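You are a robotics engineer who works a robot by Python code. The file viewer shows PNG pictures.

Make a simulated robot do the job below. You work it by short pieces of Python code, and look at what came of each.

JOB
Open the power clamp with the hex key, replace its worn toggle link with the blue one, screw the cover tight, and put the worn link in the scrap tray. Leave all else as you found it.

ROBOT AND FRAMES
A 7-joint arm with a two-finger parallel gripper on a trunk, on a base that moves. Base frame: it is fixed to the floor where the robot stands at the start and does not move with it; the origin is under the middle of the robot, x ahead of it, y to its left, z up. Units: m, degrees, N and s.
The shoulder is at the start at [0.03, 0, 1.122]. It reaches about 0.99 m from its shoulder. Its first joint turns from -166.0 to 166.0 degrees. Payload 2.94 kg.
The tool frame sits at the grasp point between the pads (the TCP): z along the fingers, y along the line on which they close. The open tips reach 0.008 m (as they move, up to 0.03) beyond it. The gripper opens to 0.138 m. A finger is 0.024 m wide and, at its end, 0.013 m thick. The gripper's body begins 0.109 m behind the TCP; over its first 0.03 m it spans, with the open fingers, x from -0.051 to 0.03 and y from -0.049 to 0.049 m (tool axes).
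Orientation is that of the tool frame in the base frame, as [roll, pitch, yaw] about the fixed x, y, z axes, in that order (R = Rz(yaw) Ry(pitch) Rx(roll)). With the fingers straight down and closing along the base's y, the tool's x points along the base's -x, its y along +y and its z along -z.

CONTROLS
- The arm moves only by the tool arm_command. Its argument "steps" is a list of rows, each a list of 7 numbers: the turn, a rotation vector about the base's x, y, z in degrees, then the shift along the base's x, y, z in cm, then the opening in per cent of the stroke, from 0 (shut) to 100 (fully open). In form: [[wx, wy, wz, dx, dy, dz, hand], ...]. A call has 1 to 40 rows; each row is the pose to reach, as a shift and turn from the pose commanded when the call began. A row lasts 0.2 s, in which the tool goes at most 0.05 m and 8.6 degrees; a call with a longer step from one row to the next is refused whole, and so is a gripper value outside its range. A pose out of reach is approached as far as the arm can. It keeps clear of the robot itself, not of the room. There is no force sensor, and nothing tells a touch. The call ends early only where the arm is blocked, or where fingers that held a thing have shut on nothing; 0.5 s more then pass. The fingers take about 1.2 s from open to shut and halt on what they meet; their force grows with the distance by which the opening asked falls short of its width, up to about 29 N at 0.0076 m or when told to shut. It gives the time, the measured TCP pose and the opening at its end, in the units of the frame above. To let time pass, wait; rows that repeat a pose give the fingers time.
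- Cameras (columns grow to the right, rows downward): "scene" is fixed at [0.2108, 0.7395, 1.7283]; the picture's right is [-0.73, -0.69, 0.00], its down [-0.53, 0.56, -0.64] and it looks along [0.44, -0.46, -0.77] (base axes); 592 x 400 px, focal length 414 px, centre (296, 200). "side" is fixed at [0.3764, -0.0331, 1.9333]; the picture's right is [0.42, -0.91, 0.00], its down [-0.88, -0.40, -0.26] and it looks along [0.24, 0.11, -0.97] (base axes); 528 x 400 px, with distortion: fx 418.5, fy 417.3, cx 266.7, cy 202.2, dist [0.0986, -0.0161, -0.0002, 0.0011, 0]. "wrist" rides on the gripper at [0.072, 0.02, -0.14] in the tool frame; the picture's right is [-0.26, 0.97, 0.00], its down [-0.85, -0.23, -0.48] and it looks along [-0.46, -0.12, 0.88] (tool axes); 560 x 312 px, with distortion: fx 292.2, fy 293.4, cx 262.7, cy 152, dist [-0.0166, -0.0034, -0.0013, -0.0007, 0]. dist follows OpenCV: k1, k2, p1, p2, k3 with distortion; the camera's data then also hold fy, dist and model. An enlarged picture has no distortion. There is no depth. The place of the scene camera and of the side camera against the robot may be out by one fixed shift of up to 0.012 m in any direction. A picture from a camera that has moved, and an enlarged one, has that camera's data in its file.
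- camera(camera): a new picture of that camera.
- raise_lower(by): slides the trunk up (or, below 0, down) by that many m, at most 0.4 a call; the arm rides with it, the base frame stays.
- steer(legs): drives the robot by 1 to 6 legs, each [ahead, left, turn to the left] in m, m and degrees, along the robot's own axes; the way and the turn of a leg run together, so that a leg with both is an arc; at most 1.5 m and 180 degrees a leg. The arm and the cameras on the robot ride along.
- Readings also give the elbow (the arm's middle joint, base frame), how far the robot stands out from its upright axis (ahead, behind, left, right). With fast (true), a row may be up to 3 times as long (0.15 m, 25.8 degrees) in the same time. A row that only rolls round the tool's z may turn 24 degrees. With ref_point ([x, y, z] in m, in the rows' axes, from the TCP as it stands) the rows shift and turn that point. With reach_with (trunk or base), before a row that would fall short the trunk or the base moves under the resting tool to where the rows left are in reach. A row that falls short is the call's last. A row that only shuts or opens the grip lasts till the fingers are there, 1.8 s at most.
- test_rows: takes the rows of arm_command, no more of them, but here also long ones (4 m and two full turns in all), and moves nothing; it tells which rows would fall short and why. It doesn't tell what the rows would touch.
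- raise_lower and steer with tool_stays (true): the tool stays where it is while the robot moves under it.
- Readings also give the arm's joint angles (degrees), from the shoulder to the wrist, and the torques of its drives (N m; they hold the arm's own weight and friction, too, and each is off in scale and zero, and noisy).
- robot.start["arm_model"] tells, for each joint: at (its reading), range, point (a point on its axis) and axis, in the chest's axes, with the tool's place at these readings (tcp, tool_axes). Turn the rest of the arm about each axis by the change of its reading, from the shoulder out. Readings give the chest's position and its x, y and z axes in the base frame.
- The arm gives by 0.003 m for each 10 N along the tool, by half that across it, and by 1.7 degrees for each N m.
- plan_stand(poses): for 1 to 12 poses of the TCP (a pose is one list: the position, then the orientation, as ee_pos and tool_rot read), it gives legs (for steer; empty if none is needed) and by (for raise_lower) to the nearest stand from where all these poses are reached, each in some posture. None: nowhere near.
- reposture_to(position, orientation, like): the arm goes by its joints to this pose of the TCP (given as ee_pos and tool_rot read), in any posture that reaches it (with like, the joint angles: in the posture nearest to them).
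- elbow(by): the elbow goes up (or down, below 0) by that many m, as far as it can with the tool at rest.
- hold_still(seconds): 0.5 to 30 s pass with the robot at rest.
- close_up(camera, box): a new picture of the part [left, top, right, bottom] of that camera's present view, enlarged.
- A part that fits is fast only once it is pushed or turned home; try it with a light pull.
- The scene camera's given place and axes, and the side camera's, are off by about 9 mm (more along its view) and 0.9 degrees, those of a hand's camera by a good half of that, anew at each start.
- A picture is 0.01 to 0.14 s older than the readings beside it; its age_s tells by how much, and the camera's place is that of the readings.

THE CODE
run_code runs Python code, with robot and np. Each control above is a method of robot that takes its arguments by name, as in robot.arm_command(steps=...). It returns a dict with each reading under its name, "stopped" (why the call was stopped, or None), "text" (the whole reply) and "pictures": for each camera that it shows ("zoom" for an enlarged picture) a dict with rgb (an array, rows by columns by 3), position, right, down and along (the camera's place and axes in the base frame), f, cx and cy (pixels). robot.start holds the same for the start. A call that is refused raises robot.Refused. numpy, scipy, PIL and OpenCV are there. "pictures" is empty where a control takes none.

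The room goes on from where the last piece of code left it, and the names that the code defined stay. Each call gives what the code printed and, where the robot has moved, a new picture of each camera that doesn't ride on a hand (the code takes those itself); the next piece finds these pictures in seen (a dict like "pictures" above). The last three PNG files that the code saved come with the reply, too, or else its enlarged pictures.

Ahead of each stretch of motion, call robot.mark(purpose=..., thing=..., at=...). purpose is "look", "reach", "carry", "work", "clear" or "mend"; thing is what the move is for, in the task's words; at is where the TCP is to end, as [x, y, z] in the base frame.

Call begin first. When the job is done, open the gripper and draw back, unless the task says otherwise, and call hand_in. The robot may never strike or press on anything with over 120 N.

Request:
begin()

```text
The code runs in /workdir/runs/start0.
clock: 0.0
ee_pos: [0.3133, 0.2528, 1.1309]
tool_rot: [-180.0, 0.1, -180.0]
opening: 0.138
joint angles: [-6.7, 0.5, 35.2, 107.9, -0.3, 71.6, 42.0]
joint torques: [0.36, -9.55, -0.8, -8.21, 0.09, -0.03, 0.16]
elbow: [0.0595, 0.0206, 1.4803]
trunk travel left (down, up): [-0.342, 0.112]
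robot x, y, heading: [-0.0005, -0.0002, 0.2]
stands out: [0.365, 0.283, 0.346, 0.283]
chest position: [0.0004, 0.0015, 1.1213]
chest axes: [[1.0, 0.0, 0.0], [0.0, 1.0, 0.0], [0.0, 0.0, 1.0]]
at 0 s; pictures: scene, side
```

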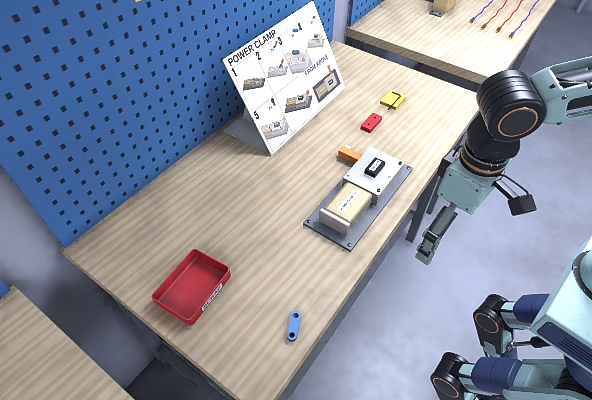

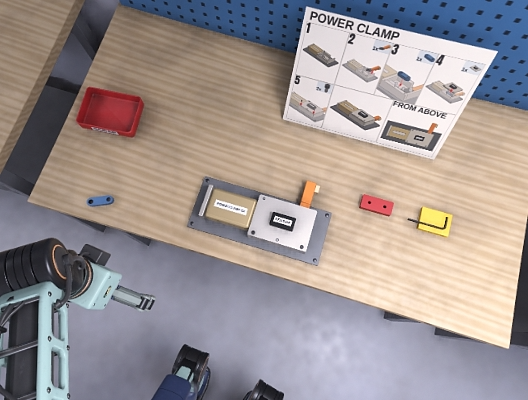

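```python
print(robot.start.keys())
print(robot.start['arm_model'])
r=robot.close_up(camera="side", box=[275,0,505,170])
r=robot.close_up(camera="side", box=[180,160,340,280])
r=robot.close_up(camera="side", box=[350,170,470,260])
```

```text
dict_keys(['stopped', 'text', 'clock', 'ee_pos', 'tool_rot', 'opening', 'joint angles', 'joint torques', 'elbow', 'trunk travel left (down, up)', 'robot x, y, heading', 'stands out', 'chest position', 'chest axes', 'pictures', 'arm_model'])
{'at': [-6.74, 0.54, 35.2, 107.93, -0.33, 71.63, 42.04], 'range': [[-164.0, 164.0], [-84.0, 118.0], [-147.0, 147.0], [2.0, 147.0], [-164.0, 164.0], [-115.0, 115.0], [-172.0, 172.0]], 'point': [[0.03, 0.0, -0.14], [0.03, 0.0, 0.0], [0.031, 0.0001, 0.108], [0.0588, 0.0233, 0.3597], [0.1459, 0.1015, 0.3569], [0.3136, 0.2528, 0.2819], [0.3136, 0.2528, 0.2119]], 'axis': [[0.0, 0.0, -1.0], [-0.1174, 0.9931, 0.0], [0.0093, 0.0011, 1.0], [-0.6683, 0.7438, 0.0054], [0.7048, 0.6355, -0.3151], [-0.6697, 0.7426, -0.0001], [0.0001, 0.0, -1.0]], 'slides': [False, False, False, False, False, False, False], 'tcp': [0.3136, 0.2528, 0.0099], 'tool_axes': [[-1.0, 0.0, -0.0001], [0.0, 1.0, 0.0], [0.0001, 0.0, -1.0]]}
at 0 s; pictures: 002_zoom.png, 003_zoom.png, 004_zoom.png
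```

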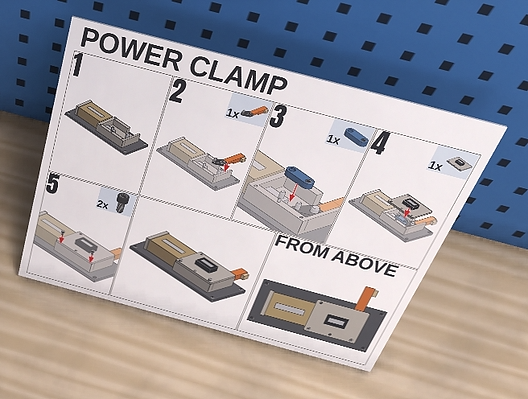

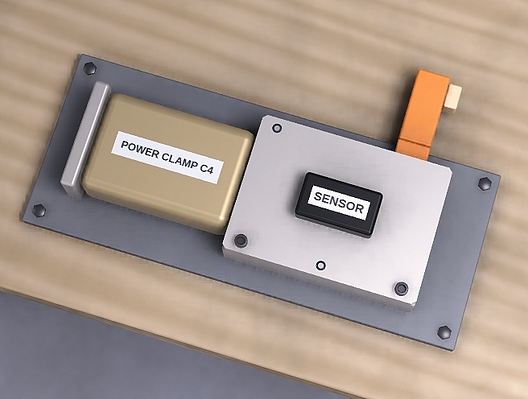

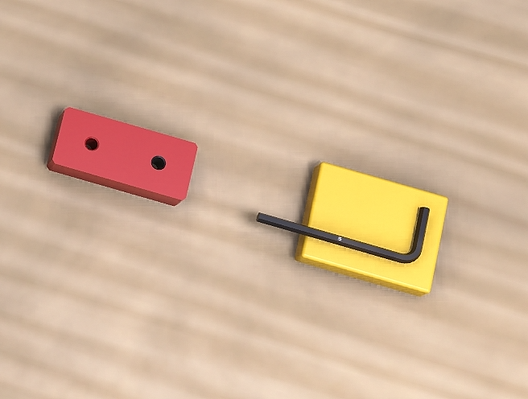

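```python
from PIL import Image
import cv2
def zoom(cam, box, name=None, scale=2):
    r=robot.close_up(camera=cam, box=box)
    p=r['pictures']['zoom']
    if name:
        im=Image.fromarray(p['rgb']); im=im.resize((im.width*scale,im.height*scale),Image.LANCZOS); im.save(name)
    return p
a=zoom('side',[295,20,395,95],'a.png')
b=zoom('side',[370,35,480,120],'b.png')
c=zoom('side',[280,70,390,150],'c.png')
print({k:v for k,v in a.items() if k!='rgb'})
```

```text
{'position': array([ 0.3764, -0.0331,  1.9333]), 'right': array([ 0.4167, -0.9091,  0.    ]), 'down': array([-0.8776, -0.4023, -0.2607]), 'along': array([ 0.237 ,  0.1086, -0.9654]), 'f': 2242.8, 'cx': -148.8, 'cy': 964.1, 'age_s': 0.098}
at 0 s; pictures: a.png, b.png, c.png
```

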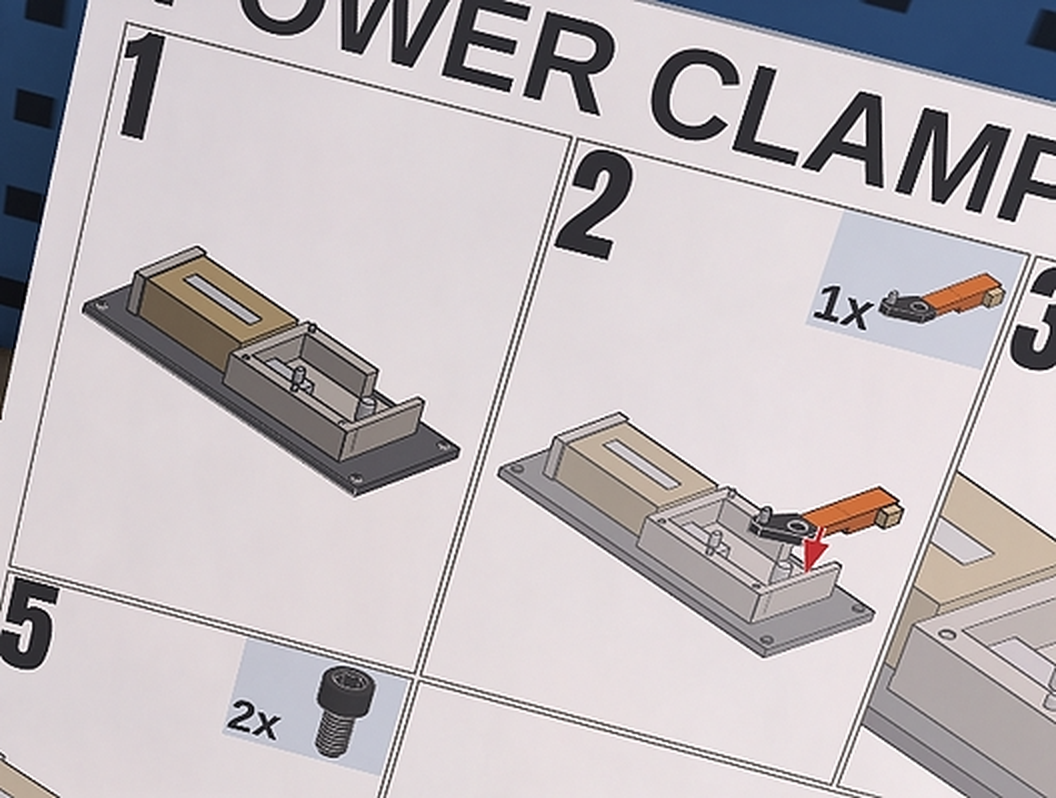

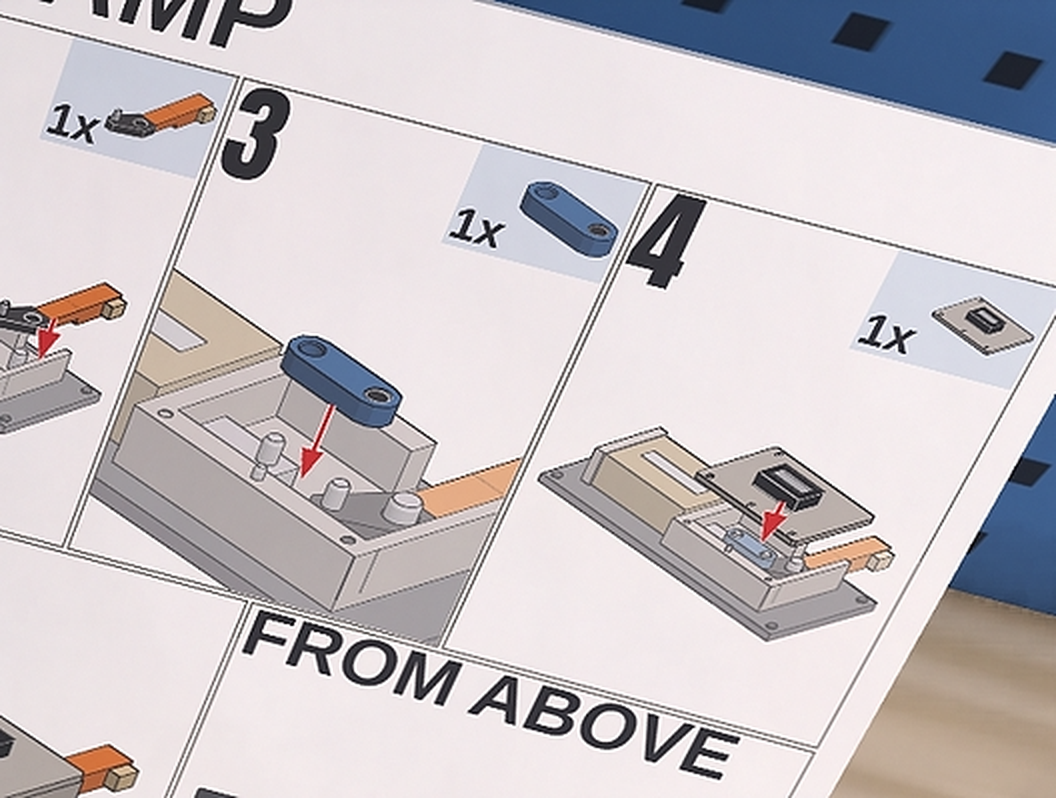

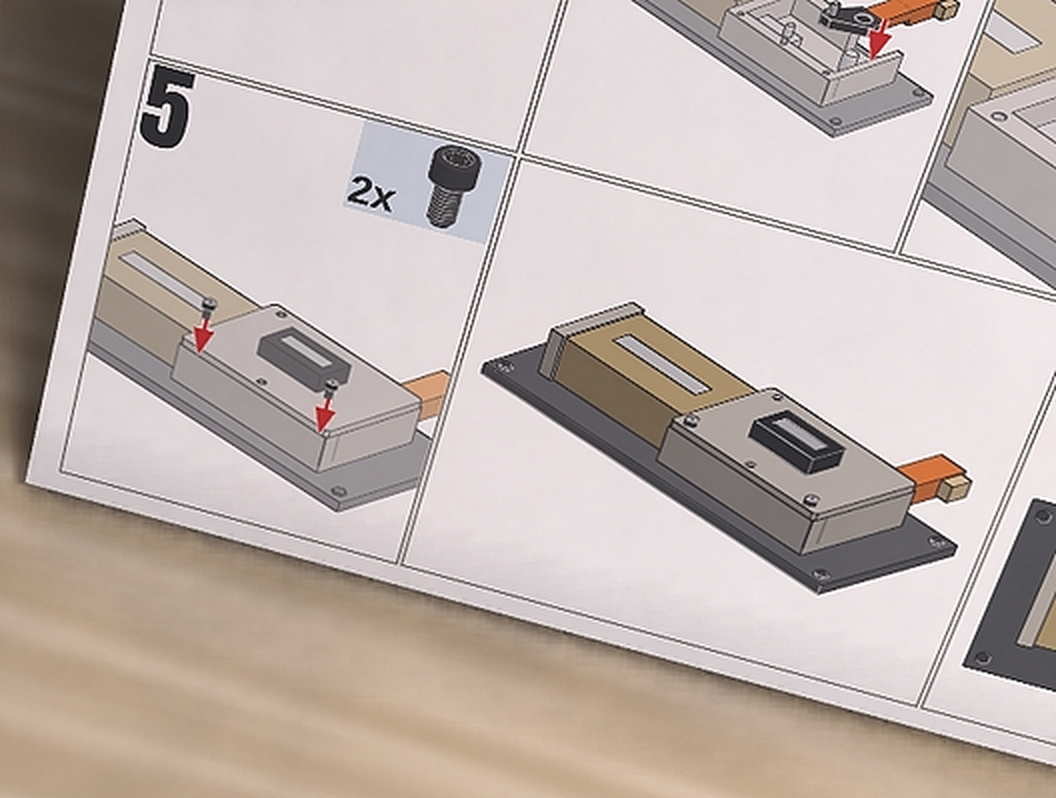

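```python
S1=zoom('side',[240,180,328,260],'a.png')
C1=zoom('scene',[325,135,420,205],'b.png')
C2=zoom('scene',[350,80,420,140],'c.png')
for p in (S1,C1,C2): print({k:v for k,v in p.items() if k!='rgb'},p['rgb'].shape)
```

```text
{'position': array([ 0.3764, -0.0331,  1.9333]), 'right': array([ 0.4167, -0.9091,  0.    ]), 'down': array([-0.8776, -0.4023, -0.2607]), 'along': array([ 0.237 ,  0.1086, -0.9654]), 'f': 2084.8, 'cx': 178.2, 'cy': 110.7, 'age_s': 0.098} (399, 528, 3)
{'position': array([0.2108, 0.7395, 1.7283]), 'right': array([-0.7256, -0.6881,  0.    ]), 'down': array([-0.5285,  0.5573, -0.6404]), 'along': array([ 0.4407, -0.4647, -0.768 ]), 'f': 2365.1, 'cx': -141.1, 'cy': 371.4, 'age_s': 0.093} (400, 592, 3)
{'position': array([0.2108, 0.7395, 1.7283]), 'right': array([-0.7256, -0.6881,  0.    ]), 'down': array([-0.5285,  0.5573, -0.6404]), 'along': array([ 0.4407, -0.4647, -0.768 ]), 'f': 2759.3, 'cx': -297.3, 'cy': 800.0, 'age_s': 0.093} (400, 592, 3)
at 0 s; pictures: a.png, b.png, c.png
```

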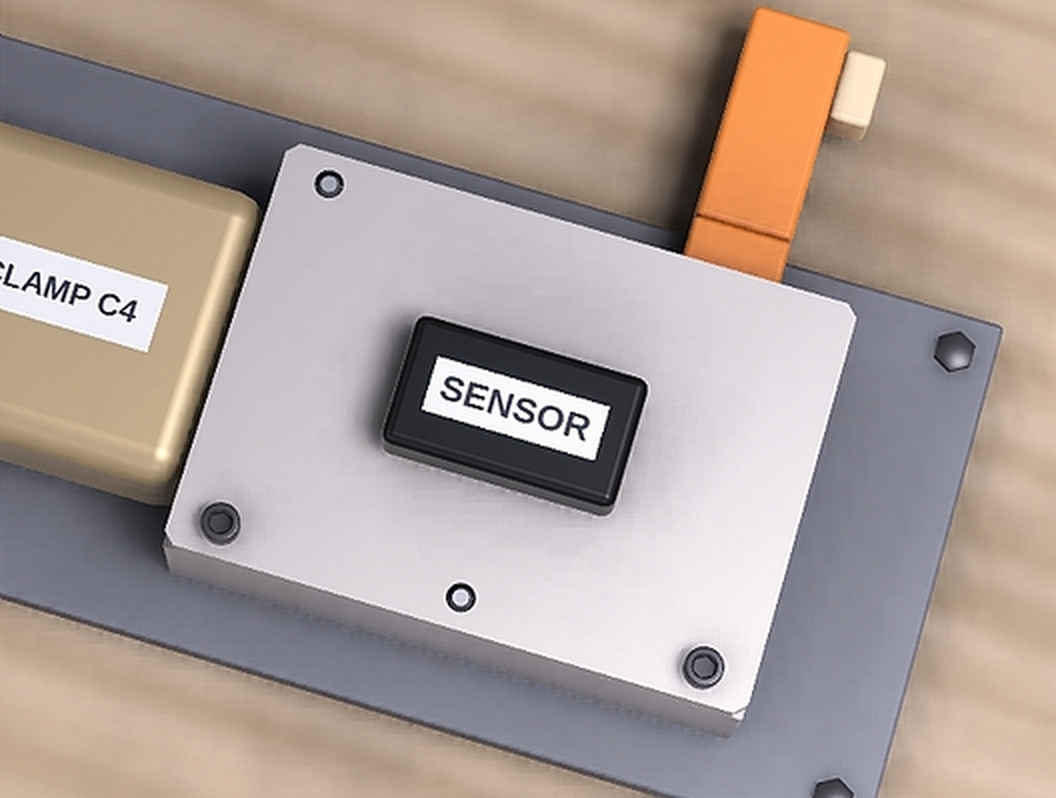

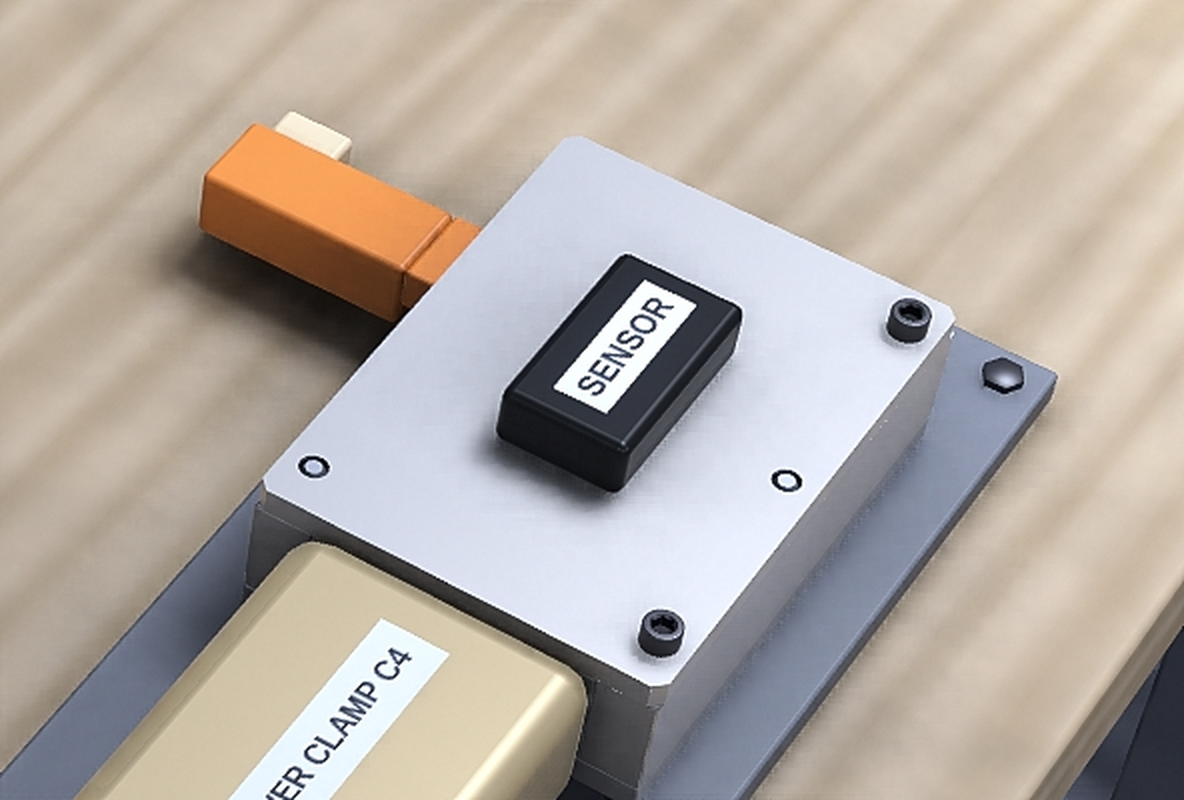

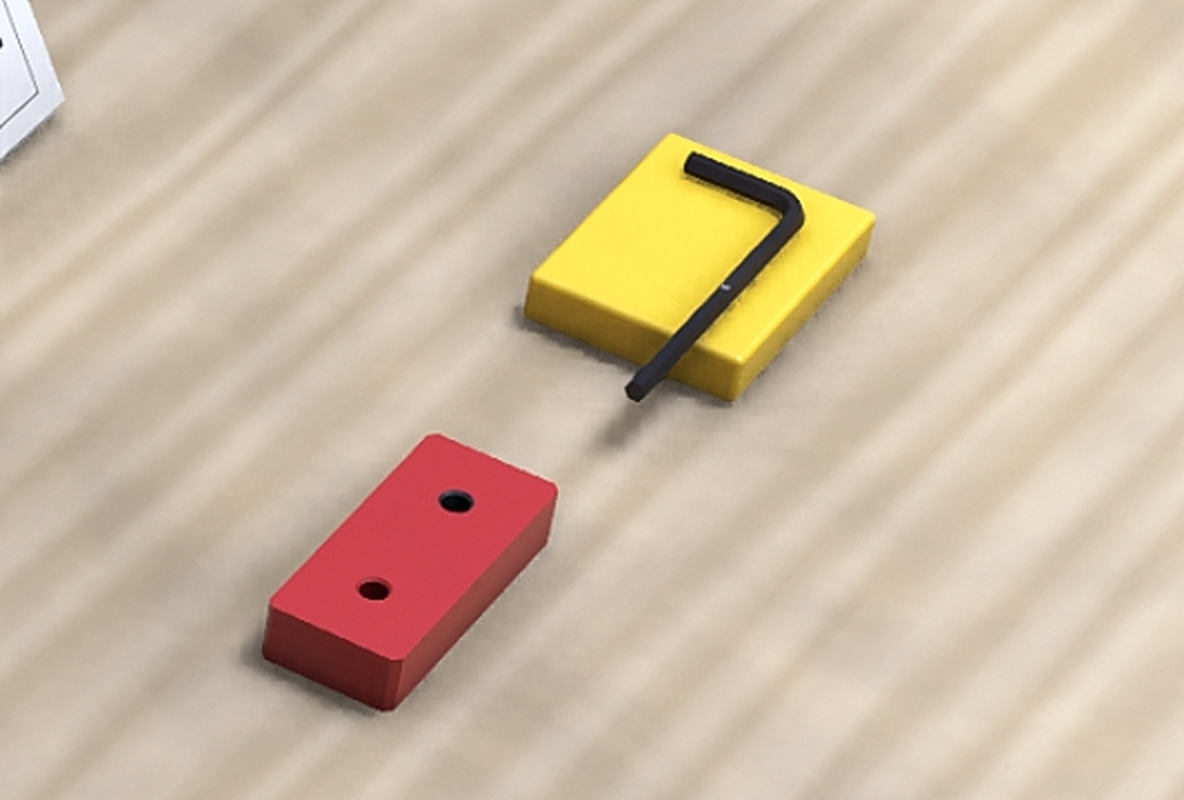

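```python
np.set_printoptions(precision=4,suppress=True,linewidth=150)
S2=zoom('side',[350,175,460,255],'a.png')
def ray(p,u,v,s=1):
    u=(u+0.5)/s-0.5; v=(v+0.5)/s-0.5
    d=np.array(p['along'])+np.array(p['right'])*(u-p['cx'])/p['f']+np.array(p['down'])*(v-p['cy'])/p.get('fy',p['f'])
    return np.array(p['position'],float), d/np.linalg.norm(d)
def tri(*rays):
    A=np.zeros((3,3));b=np.zeros(3)
    for o,d in rays:
        M=np.eye(3)-np.outer(d,d);A+=M;b+=M@o
    x=np.linalg.solve(A,b)
    return x,[float(np.linalg.norm((np.eye(3)-np.outer(d,d))@(x-o))) for o,d in rays]
def onz(r,z):
    o,d=r; return o+d*(z-o[2])/d[2]
pairs={'screwL':((219,521),(661,625)),'screwR':((704,665),(909,313)),'dowA':((328,184),(314,467)),'dowB':((460,597),(786,480)),
'sensTL':((437,356),(554,388)),'sensTR':((610,405),(645,280)),'sensBR':((595,460),(696,306)),'sensBL':((421,410),(607,413)),
'armTL':((757,8),(205,176)),'armTR':((850,32),(253,124))}
for k,(a,b) in pairs.items():
    print(k,tri(ray(S1,*a,2),ray(C1,*b,2)))
S3=zoom('side',[70,75,160,145],'b.png')
S4=zoom('side',[65,175,135,225],'c.png')
```

```text
screwL (array([0.5415, 0.0798, 0.9228]), [0.000581867281490725, 0.0005818672814907553])
screwR (array([ 0.5584, -0.043 ,  0.9218]), [0.00026804672703112186, 0.00026804672703105475])
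dowA (array([0.632 , 0.092 , 0.9182]), [0.0003888210104297862, 0.000388821010429717])
dowB (array([0.5498, 0.0183, 0.9171]), [0.0003562322807470172, 0.00035623228074695357])
sensTL (array([0.5988, 0.0471, 0.9348]), [0.00016371430585225826, 0.00016371430585206134])
sensTR (array([0.6051, 0.0034, 0.9346]), [6.755625415172873e-05, 6.755625415157709e-05])
sensBR (array([0.5914, 0.0013, 0.9337]), [0.0001307410207883992, 0.00013074102078824523])
sensBL (array([0.5849, 0.0451, 0.9348]), [0.00027202230612817545, 0.00027202230612823655])
armTL (array([0.7283, 0.0129, 0.8945]), [0.0005051554108910858, 0.0005051554108910009])
armTR (array([ 0.7327, -0.0118,  0.8931]), [0.00039129527757872373, 0.00039129527757864133])
at 0 s; pictures: a.png, b.png, c.png
```

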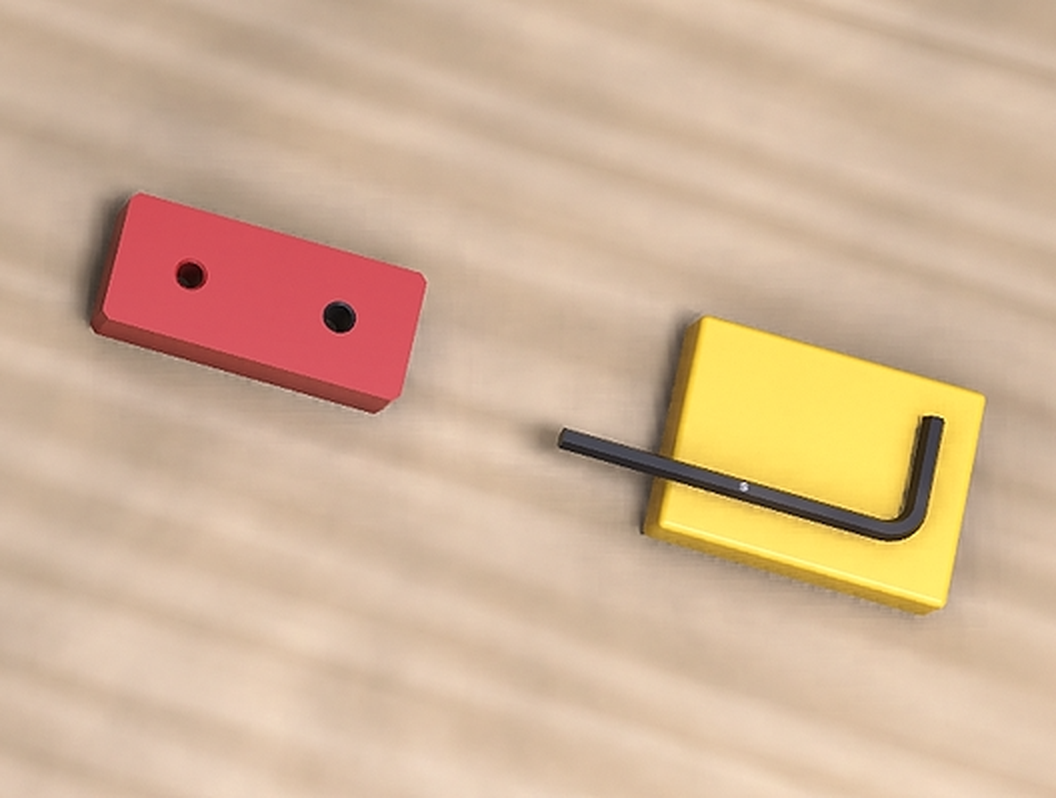

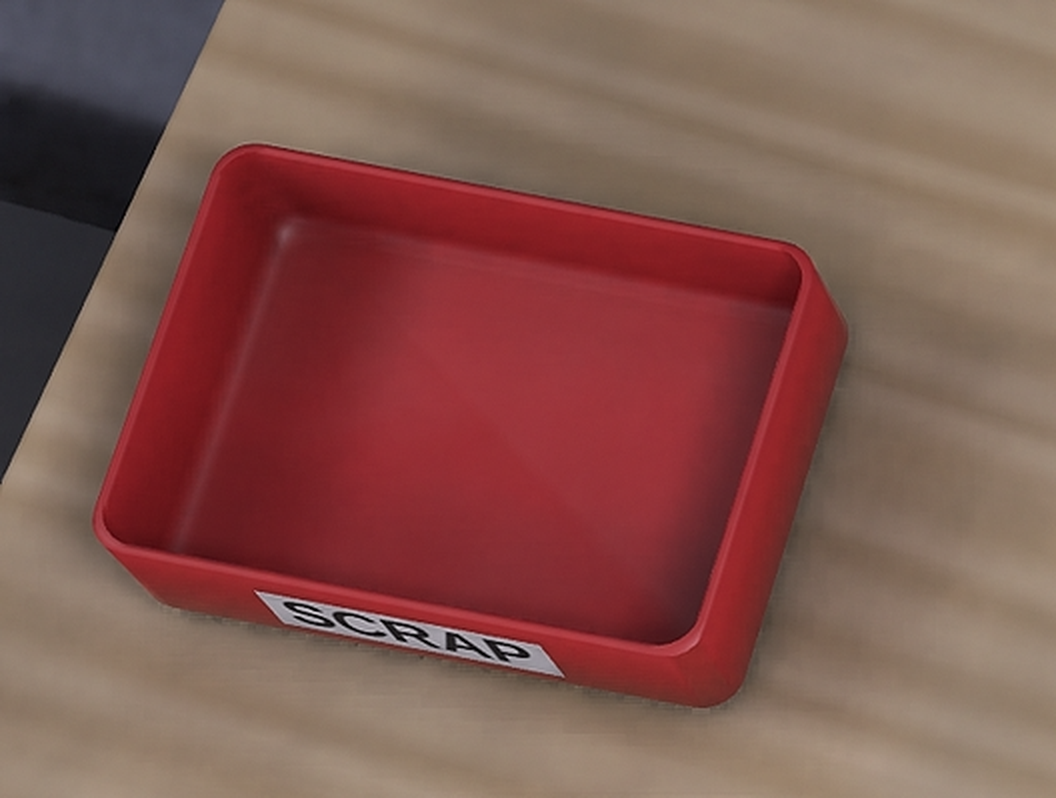

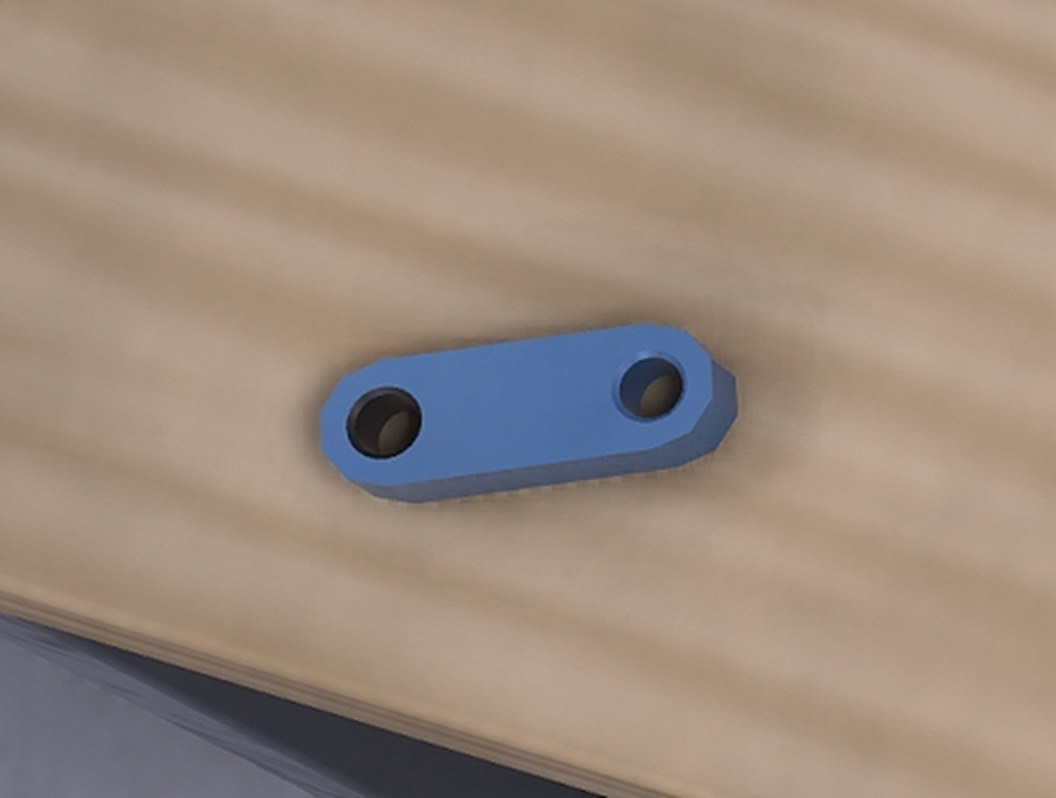

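```python
pairs={'holeL':((191,274),(373,588)),'holeR':((339,317),(455,501)),'keytip':((562,438),(634,391)),'key5':((744,486),(725,287)),'keyshort':((934,420),(688,164)),
'yTL':((700,316),(529,277)),'yTR':((985,395),(671,132)),'yBR':((944,606),(877,215)),'yBL':((661,526),(741,362))}
for k,(a,b) in pairs.items():
    print(k,tri(ray(S2,*a,2),ray(C2,*b,2)))
C3=zoom('scene',[260,295,330,355],'a.png')
C4=zoom('scene',[140,240,250,335],'b.png')
r=robot.camera(camera='wrist'); W0=r['pictures']['wrist']
Image.fromarray(W0['rgb']).resize((1120,624),Image.LANCZOS).save('c.png')
print({k:v for k,v in W0.items() if k!='rgb'})
```

```text
holeL (array([ 0.7456, -0.1564,  0.8806]), [0.0001668451343771258, 0.00016684513437723175])
holeR (array([ 0.7509, -0.1959,  0.8805]), [0.00016491550071857914, 0.00016491550071842526])
keytip (array([ 0.7444, -0.26  ,  0.8805]), [5.930677660009883e-05, 5.9306776600087654e-05])
key5 (array([ 0.7508, -0.3066,  0.883 ]), [0.00023000313853441959, 0.0002300031385344028])
keyshort (array([ 0.7893, -0.3467,  0.8796]), [0.00023370961355926212, 0.00023370961355929012])
yTL (array([ 0.7915, -0.2824,  0.878 ]), [0.0001966985711740265, 0.00019669857117390945])
yTR (array([ 0.8018, -0.3573,  0.8779]), [0.0003844445004219365, 0.00038444450042196917])
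yBR (array([ 0.7442, -0.3656,  0.8768]), [0.000504653358785923, 0.0005046533587859506])
yBL (array([ 0.7343, -0.2921,  0.8767]), [4.2637449281831104e-05, 4.263744928167708e-05])
{'position': array([0.2418, 0.2734, 1.2726]), 'right': array([ 0.2603,  0.9656, -0.0008]), 'down': array([ 0.8491, -0.2286,  0.4761]), 'along': array([ 0.4595, -0.1246, -0.8794]), 'f': 292.2, 'cx': 262.7, 'cy': 152.0, 'fy': 293.4, 'dist': array([-0.0166, -0.0034, -0.0013, -0.0007,  0.    ]), 'model': 'radial', 'age_s': 0.079}
at 0 s; pictures: a.png, b.png, c.png
```

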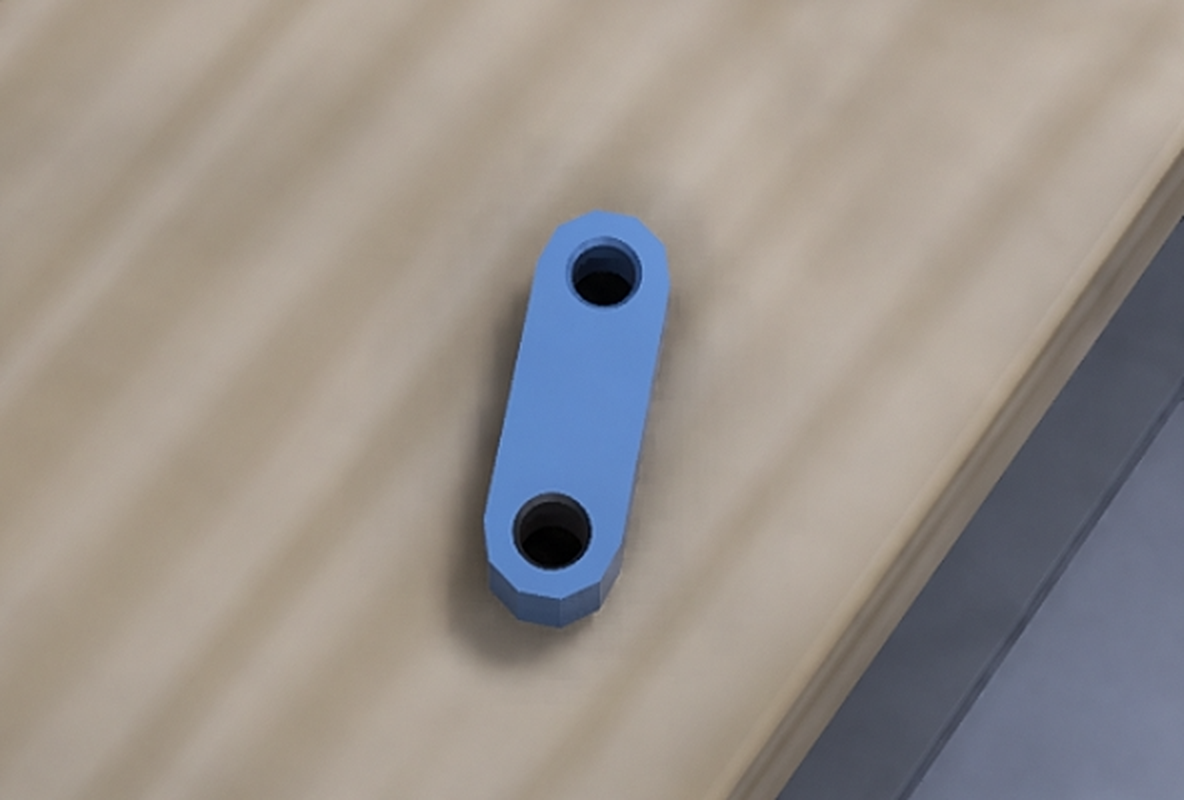

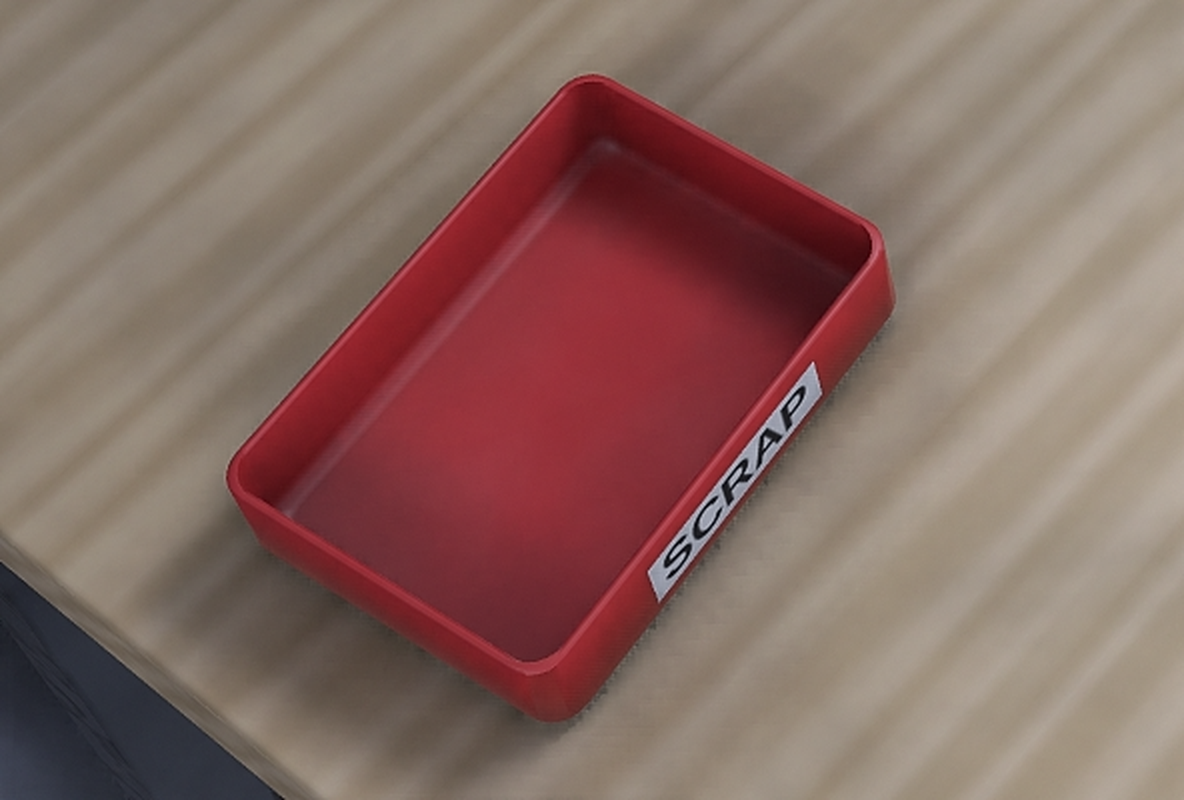

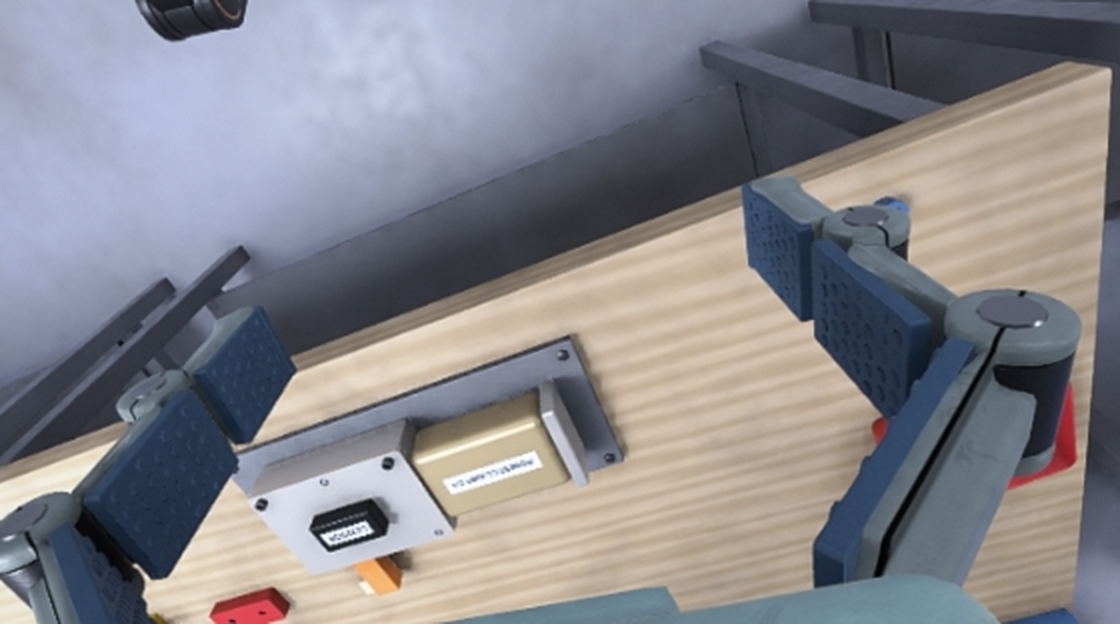

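```python
print('linkDark',tri(ray(S4,384,423,2),ray(C3,552,531,2)))
print('linkBlue',tri(ray(S4,648,386,2),ray(C3,604,272,2)))
for a,b in [((255,590),(647,571)),((541,644),(813,362)),((566,678),(821,394)),((279,623),(658,602))]:
    print(tri(ray(S3,*a,2),ray(C4,*b,2)))
for a,b in [((230,150),(227,473)),((802,248),(590,73)),((694,648),(882,238)),((97,540),(540,674))]:
    print('tray',tri(ray(S3,*a,2),ray(C4,*b,2)))
for i in range(5):
    r=robot.camera(camera='wrist'); p=r['pictures']['wrist']
    print(r.get('clock'),r.get('ee_pos'),r.get('tool_rot'),r.get('joint angles'),r.get('joint torques'),p['position'],p['along'])
print(r['text']); print(r.keys())
print(robot.start['text'])
```

```text
linkDark (array([0.4495, 0.4986, 0.8783]), [0.0012409952536829051, 0.0012409952536832141])
linkBlue (array([0.4733, 0.4617, 0.8785]), [0.0011529563390126484, 0.001152956339012562])
(array([0.6269, 0.5946, 0.8961]), [0.0012499363557185294, 0.001249936355718337])
(array([0.6428, 0.5268, 0.8953]), [0.0009508534183622308, 0.0009508534183619509])
(array([0.6427, 0.5269, 0.8774]), [0.0013806513941221775, 0.0013806513941222183])
(array([0.6261, 0.5951, 0.8796]), [0.001467864035938938, 0.0014678640359390806])
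tray (array([0.7215, 0.6536, 0.9055]), [0.0017032112706149142, 0.0017032112706150124])
tray (array([0.7532, 0.5147, 0.9068]), [0.00038703346392632493, 0.0003870334639261191])
tray (array([0.6555, 0.491 , 0.9007]), [0.0009610599012406112, 0.0009610599012410591])
tray (array([0.6211, 0.631 , 0.9025]), [0.0013949936146446997, 0.0013949936146447606])
None None None None None [0.2418 0.2734 1.2726] [ 0.4595 -0.1246 -0.8794]
None None None None None [0.2418 0.2734 1.2726] [ 0.4595 -0.1246 -0.8794]
None None None None None [0.2418 0.2734 1.2726] [ 0.4595 -0.1246 -0.8794]
None None None None None [0.2418 0.2734 1.2726] [ 0.4595 -0.1246 -0.8794]
None None None None None [0.2418 0.2734 1.2726] [ 0.4595 -0.1246 -0.8794]
taken
dict_keys(['stopped', 'text', 'taken', 'pictures'])
clock: 0.0
ee_pos: [0.3133, 0.2528, 1.1309]
tool_rot: [-180.0, 0.1, -180.0]
opening: 0.138
joint angles: [-6.7, 0.5, 35.2, 107.9, -0.3, 71.6, 42.0]
joint torques: [0.36, -9.55, -0.8, -8.21, 0.09, -0.03, 0.16]
elbow: [0.0595, 0.0206, 1.4803]
trunk travel left (down, up): [-0.342, 0.112]
robot x, y, heading: [-0.0005, -0.0002, 0.2]
stands out: [0.365, 0.283, 0.346, 0.283]
chest position: [0.0004, 0.0015, 1.1213]
chest axes: [[1.0, 0.0, 0.0], [0.0, 1.0, 0.0], [0.0, 0.0, 1.0]]
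at 0 s; pictures: none, as the robot has not moved
```

```python
from scipy.spatial.transform import Rotation as Rot, Slerp
from scipy.optimize import least_squares
AM=robot.start['arm_model']
Q0=np.array(AM['at']);QR=np.array(AM['range']);PT=np.array(AM['point']);AX=np.array(AM['axis']);AX=AX/np.linalg.norm(AX,axis=1)[:,None]
def rv(v): return Rot.from_rotvec(np.radians(v)).as_matrix()
def Rz(a): return rv([0,0,a])
def Ry(a): return rv([0,a,0])
def Rx(a): return rv([a,0,0])
def logR(R): return np.degrees(Rot.from_matrix(R).as_rotvec())
def rpy(R): return Rot.from_matrix(R).as_euler('xyz',degrees=True)
def R_of(e): return Rot.from_euler('xyz',e,degrees=True).as_matrix()
def fk(q,chest=np.array([0,0,1.122]),full=False):
    R=np.eye(3);t=np.array(chest,float);pts=[];axs=[]
    for i in range(7):
        pts.append(R@PT[i]+t);axs.append(R@AX[i])
        Ri=rv(AX[i]*(q[i]-Q0[i]));t=t+R@(PT[i]-Ri@PT[i]);R=R@Ri
    p=R@np.array(AM['tcp'])+t;Rt=R@np.array(AM['tool_axes']).T
    return (p,Rt,np.array(pts),np.array(axs)) if full else (p,Rt)
def jac(q,chest=np.array([0,0,1.122])):
    p,R,pts,axs=fk(q,chest,True)
    return p,R,np.vstack([np.cross(axs,p-pts).T,axs.T])
def ik(p,R,q,chest,n=60):
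    q=np.array(q,float)
    for i in range(n):
        pp,RR,J=jac(q,chest)
        e=np.r_[p-pp,np.radians(logR(R@RR.T))*0.3];J[3:]*=0.3
        if np.linalg.norm(e)<1e-5:break
        dq=J.T@np.linalg.solve(J@J.T+1e-4*np.eye(6),e)
        dq=np.degrees(dq);dq*=min(1,10/np.abs(dq).max())
        q=np.clip(q+dq,QR[:,0],QR[:,1])
    return q,np.linalg.norm(e)
RD=np.diag([-1.,1,-1])
def down(yaw): return Rz(yaw)@RD
print('wrist reach',[ (a,round(np.linalg.norm(fk([0,0,0,a,0,0,0],full=True)[2][5]-[0.03,0,1.122]),3)) for a in (2,20,40,60,120,147)])
# key frame: origin at the bend, X=s (short arm), Y=u (long arm), Z = up when lying
BETA=20
Rkt=np.array([[0,-1,0],[-.8660254,0,-.5],[.5,0,-.8660254]]).T@Ry(BETA)
print(Rkt)
gk=np.array([0,0.080,0]); gz=0.022
pkt=gk-Rkt[:,2]*gz
def key_work(a): return Rz(a-90)@Ry(90)
def tool_for_tip(tip,a):
    Rk=key_work(a);o=tip-Rk@np.array([0.0325,0,0]);return o+Rk@pkt,Rk@Rkt
Rk0=Rz(7.8);ok0=np.array([0.757,-0.3515,0.880])
pg,Rg=ok0+Rk0@pkt,Rk0@Rkt
def follow(q,poses,chest,pr=True):
    for nm,p,R in poses:
        p0,R0=fk(q,chest);w=logR(R@R0.T)
        for t in np.linspace(0,1,12)[1:]:
            q,e=ik(p0+(p-p0)*t,rv(w*t)@R0,q,chest)
        if pr:print(nm,np.round(q),round(e,4),'elbow',fk(q,chest,True)[2][3].round(2))
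    return q
sL=np.array([0.5415,0.0798,0.919]);sR=np.array([0.5584,-0.043,0.919])
for bx in (0.0,0.07):
    ch=np.array([bx,0,1.122]);print('base',bx)
    q=follow(Q0,[('grasp',pg,Rg)]+[('R%d'%a,*tool_for_tip(sR,a)) for a in (20,-20,-60,-100,-140,-170)]+[('L%d'%a,*tool_for_tip(sL,a)) for a in (-170,-140,-100,-60,-20,20,60)],ch)
    follow(Q0,[('hold',np.array([0.751,-0.196,0.94]),down(0)),('link',np.array([0.46,0.48,0.9]),down(30)),('tray',np.array([0.67,0.56,0.92]),Rz(40)@Ry(-35)@RD)],ch)
print(robot.plan_stand(poses=[[0.751,-0.196,0.91,180,0,180],[0.751,-0.196,0.97,180,0,180],[0.46,0.48,0.89,180,0,-150]])['text'])
print(robot.plan_stand(poses=[[0.751,-0.196,0.91,180,0,180],[0.68,0.57,0.91,180,0,-140],[0.46,0.48,0.89,180,0,-150]])['text'])
```

```text
wrist reach [(2, np.float64(0.711)), (20, np.float64(0.711)), (40, np.float64(0.691)), (60, np.float64(0.649)), (120, np.float64(0.414)), (147, np.float64(0.267))]
[[-0.171  -0.866   0.4698]
 [-0.9397  0.     -0.342 ]
 [ 0.2962 -0.5    -0.8138]]
base 0.0
grasp [ 32.  54.  21.  77. -57.  23. -68.] 0.0 elbow [ 0.3  -0.15  1.31]
R20 [ 17.  89.  52.   4. -10. 115. -28.] 0.1138 elbow [ 0.38 -0.08  1.1 ]
R-20 [164. -84. 144.   2. 110.  97. 112.] 0.7294 elbow [0.38 0.08 1.13]
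R-60 [164. -84. 116.   2.  87.  90. 172.] 0.774 elbow [0.38 0.07 1.14]
R-100 [164. -84. 112.   2.  88.  93. 172.] 0.6744 elbow [0.38 0.07 1.15]
R-140 [164. -84. 109.   2.  89.  96. 172.] 0.5903 elbow [0.38 0.07 1.15]
R-170 [164. -84. 106.   2.  89.  99. 172.] 0.545 elbow [0.38 0.07 1.15]
L-170 [164. -84. 103.   2.  89.  99. 172.] 0.4784 elbow [0.38 0.07 1.15]
L-140 [164. -84.  99.   2.  88.  94. 172.] 0.4888 elbow [0.38 0.07 1.15]
L-100 [164. -84.  93.   2.  85.  89. 172.] 0.5454 elbow [0.38 0.07 1.16]
L-60 [164. -75.  89.   2.  85.  73. 172.] 0.6453 elbow [0.37 0.06 1.22]
L-20 [164. -55.  86.   2.  84.  47. 172.] 0.864 elbow [0.32 0.05 1.33]
L20 [ 164.  -44.  147.   36.  164. -115. -172.] 0.6737 elbow [0.29 0.06 1.36]
L60 [ 164.  -53.  147.   25.  164. -115. -172.] 0.747 elbow [0.33 0.07 1.31]
hold [ 16.  80.  14.   6. -14.  92. -14.] 0.0324 elbow [ 0.38 -0.09  1.15]
link [-164.   81.   38.    2.   12.  115.  172.] 1.2282 elbow [-0.32  0.08  1.15]
tray [-164.  107.  100.    2.   69.  115.  172.] 1.6632 elbow [-0.31  0.06  1.02]
base 0.07
grasp [ 30.  44.  13.  95. -65.  13. -56.] 0.0 elbow [ 0.34 -0.13  1.36]
R20 [ 22.  87.  41.  13.   0. 113. -30.] 0.1356 elbow [ 0.44 -0.11  1.12]
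R-20 [ 52.  69.  44.  64.  14.  86. -17.] 0.0 elbow [ 0.33 -0.26  1.23]
R-60 [ 81.  54.  50. 109.  34.  43. -23.] 0.0 elbow [ 0.17 -0.3   1.31]
R-100 [114.  88.  82. 147.  45. -29. -34.] 0.0066 elbow [-0.02 -0.34  1.13]
R-140 [  77.  104.   80.  147.   13. -115.   14.] 0.1398 elbow [ 0.21 -0.33  1.03]
R-170 [  28.   60.   70.  143.   80. -115.   88.] 0.0 elbow [ 0.4  -0.12  1.29]
L-170 [   3.   59.   66.  130.   95. -115.   95.] 0.0 elbow [0.42 0.01 1.29]
L-140 [  20.   50.   66.  147.   66. -103.   85.] 0.0765 elbow [ 0.38 -0.07  1.34]
L-100 [ 75.  29.  56. 147. -21. -51.  76.] 0.1843 elbow [ 0.18 -0.18  1.43]
L-60 [  75.   47.   52.  127. -120.  -31.  138.] 0.0 elbow [ 0.2  -0.26  1.35]
L-20 [  46.   58.   38.   85. -153.  -71.  157.] 0.0 elbow [ 0.34 -0.21  1.29]
L20 [  15.   78.   30.   34. -164. -114.  153.] 0.0 elbow [ 0.45 -0.08  1.17]
L60 [  -6.   81.    8.   20. -164. -114.  127.] 0.1726 elbow [0.46 0.05 1.15]
hold [ 21.  62.  13.  43. -12.  76. -12.] 0.0 elbow [ 0.41 -0.11  1.26]
link [-40.  50.  22.  76. -20.  58.  35.] 0.0 elbow [0.32 0.2  1.33]
tray [-37.  59.  17.  62. -33.  28.  27.] 0.0 elbow [0.35 0.2  1.28]
legs: [[0.225, 0.0, 0.0]]
by: 0.0
legs: [[0.225, 0.15, 0.0]]
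by: 0.0
at 0 s; pictures: scene, side
```

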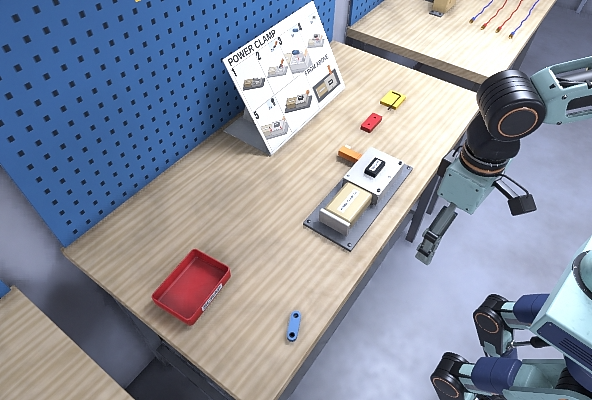

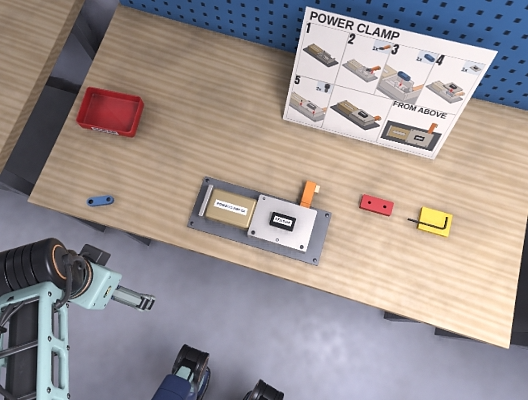

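```python
G1=zoom('scene',[395,200,470,270],'a.png')
G2=zoom('side',[100,275,170,325],'b.png')
G3=zoom('wrist',[340,70,500,170],'c.png')
# table height from block bottoms
print(tri(ray(S2,645,535,2),ray(C2,735,403,2)), tri(ray(S2,98,335,2),ray(C2,396,708,2)))
for top,bot in [((741,362),(735,403)),((529,277),(524,315))]:
    t=onz(ray(C2,*top,2),0.877); print(tri((t,np.array([0,0,1.])),ray(C2,*bot,2)))
t=onz(ray(C2,268,609,2),0.8805); print(tri((t,np.array([0,0,1.])),ray(C2,262,656,2)))
t=onz(ray(C3,558,599,2),0.8784); print(tri((t,np.array([0,0,1.])),ray(C3,558,629,2)))
```

```text
(array([ 0.7339, -0.2921,  0.8646]), [0.0004127731617631473, 0.0004127731617631805]) (array([ 0.7251, -0.1418,  0.865 ]), [0.0002165100816047934, 0.00021651008160493562])
(array([ 0.7338, -0.2919,  0.8646]), [0.0004020829307741129, 0.00040208293077403993])
(array([ 0.7922, -0.2837,  0.8655]), [0.0002701190990673421, 0.00027011909906706643])
(array([ 0.759 , -0.1335,  0.8662]), [0.00014466491946480374, 0.00014466491946475406])
(array([0.4425, 0.5061, 0.8659]), [4.156847556610728e-05, 4.156847556620259e-05])
at 0 s; pictures: a.png, b.png, c.png
```

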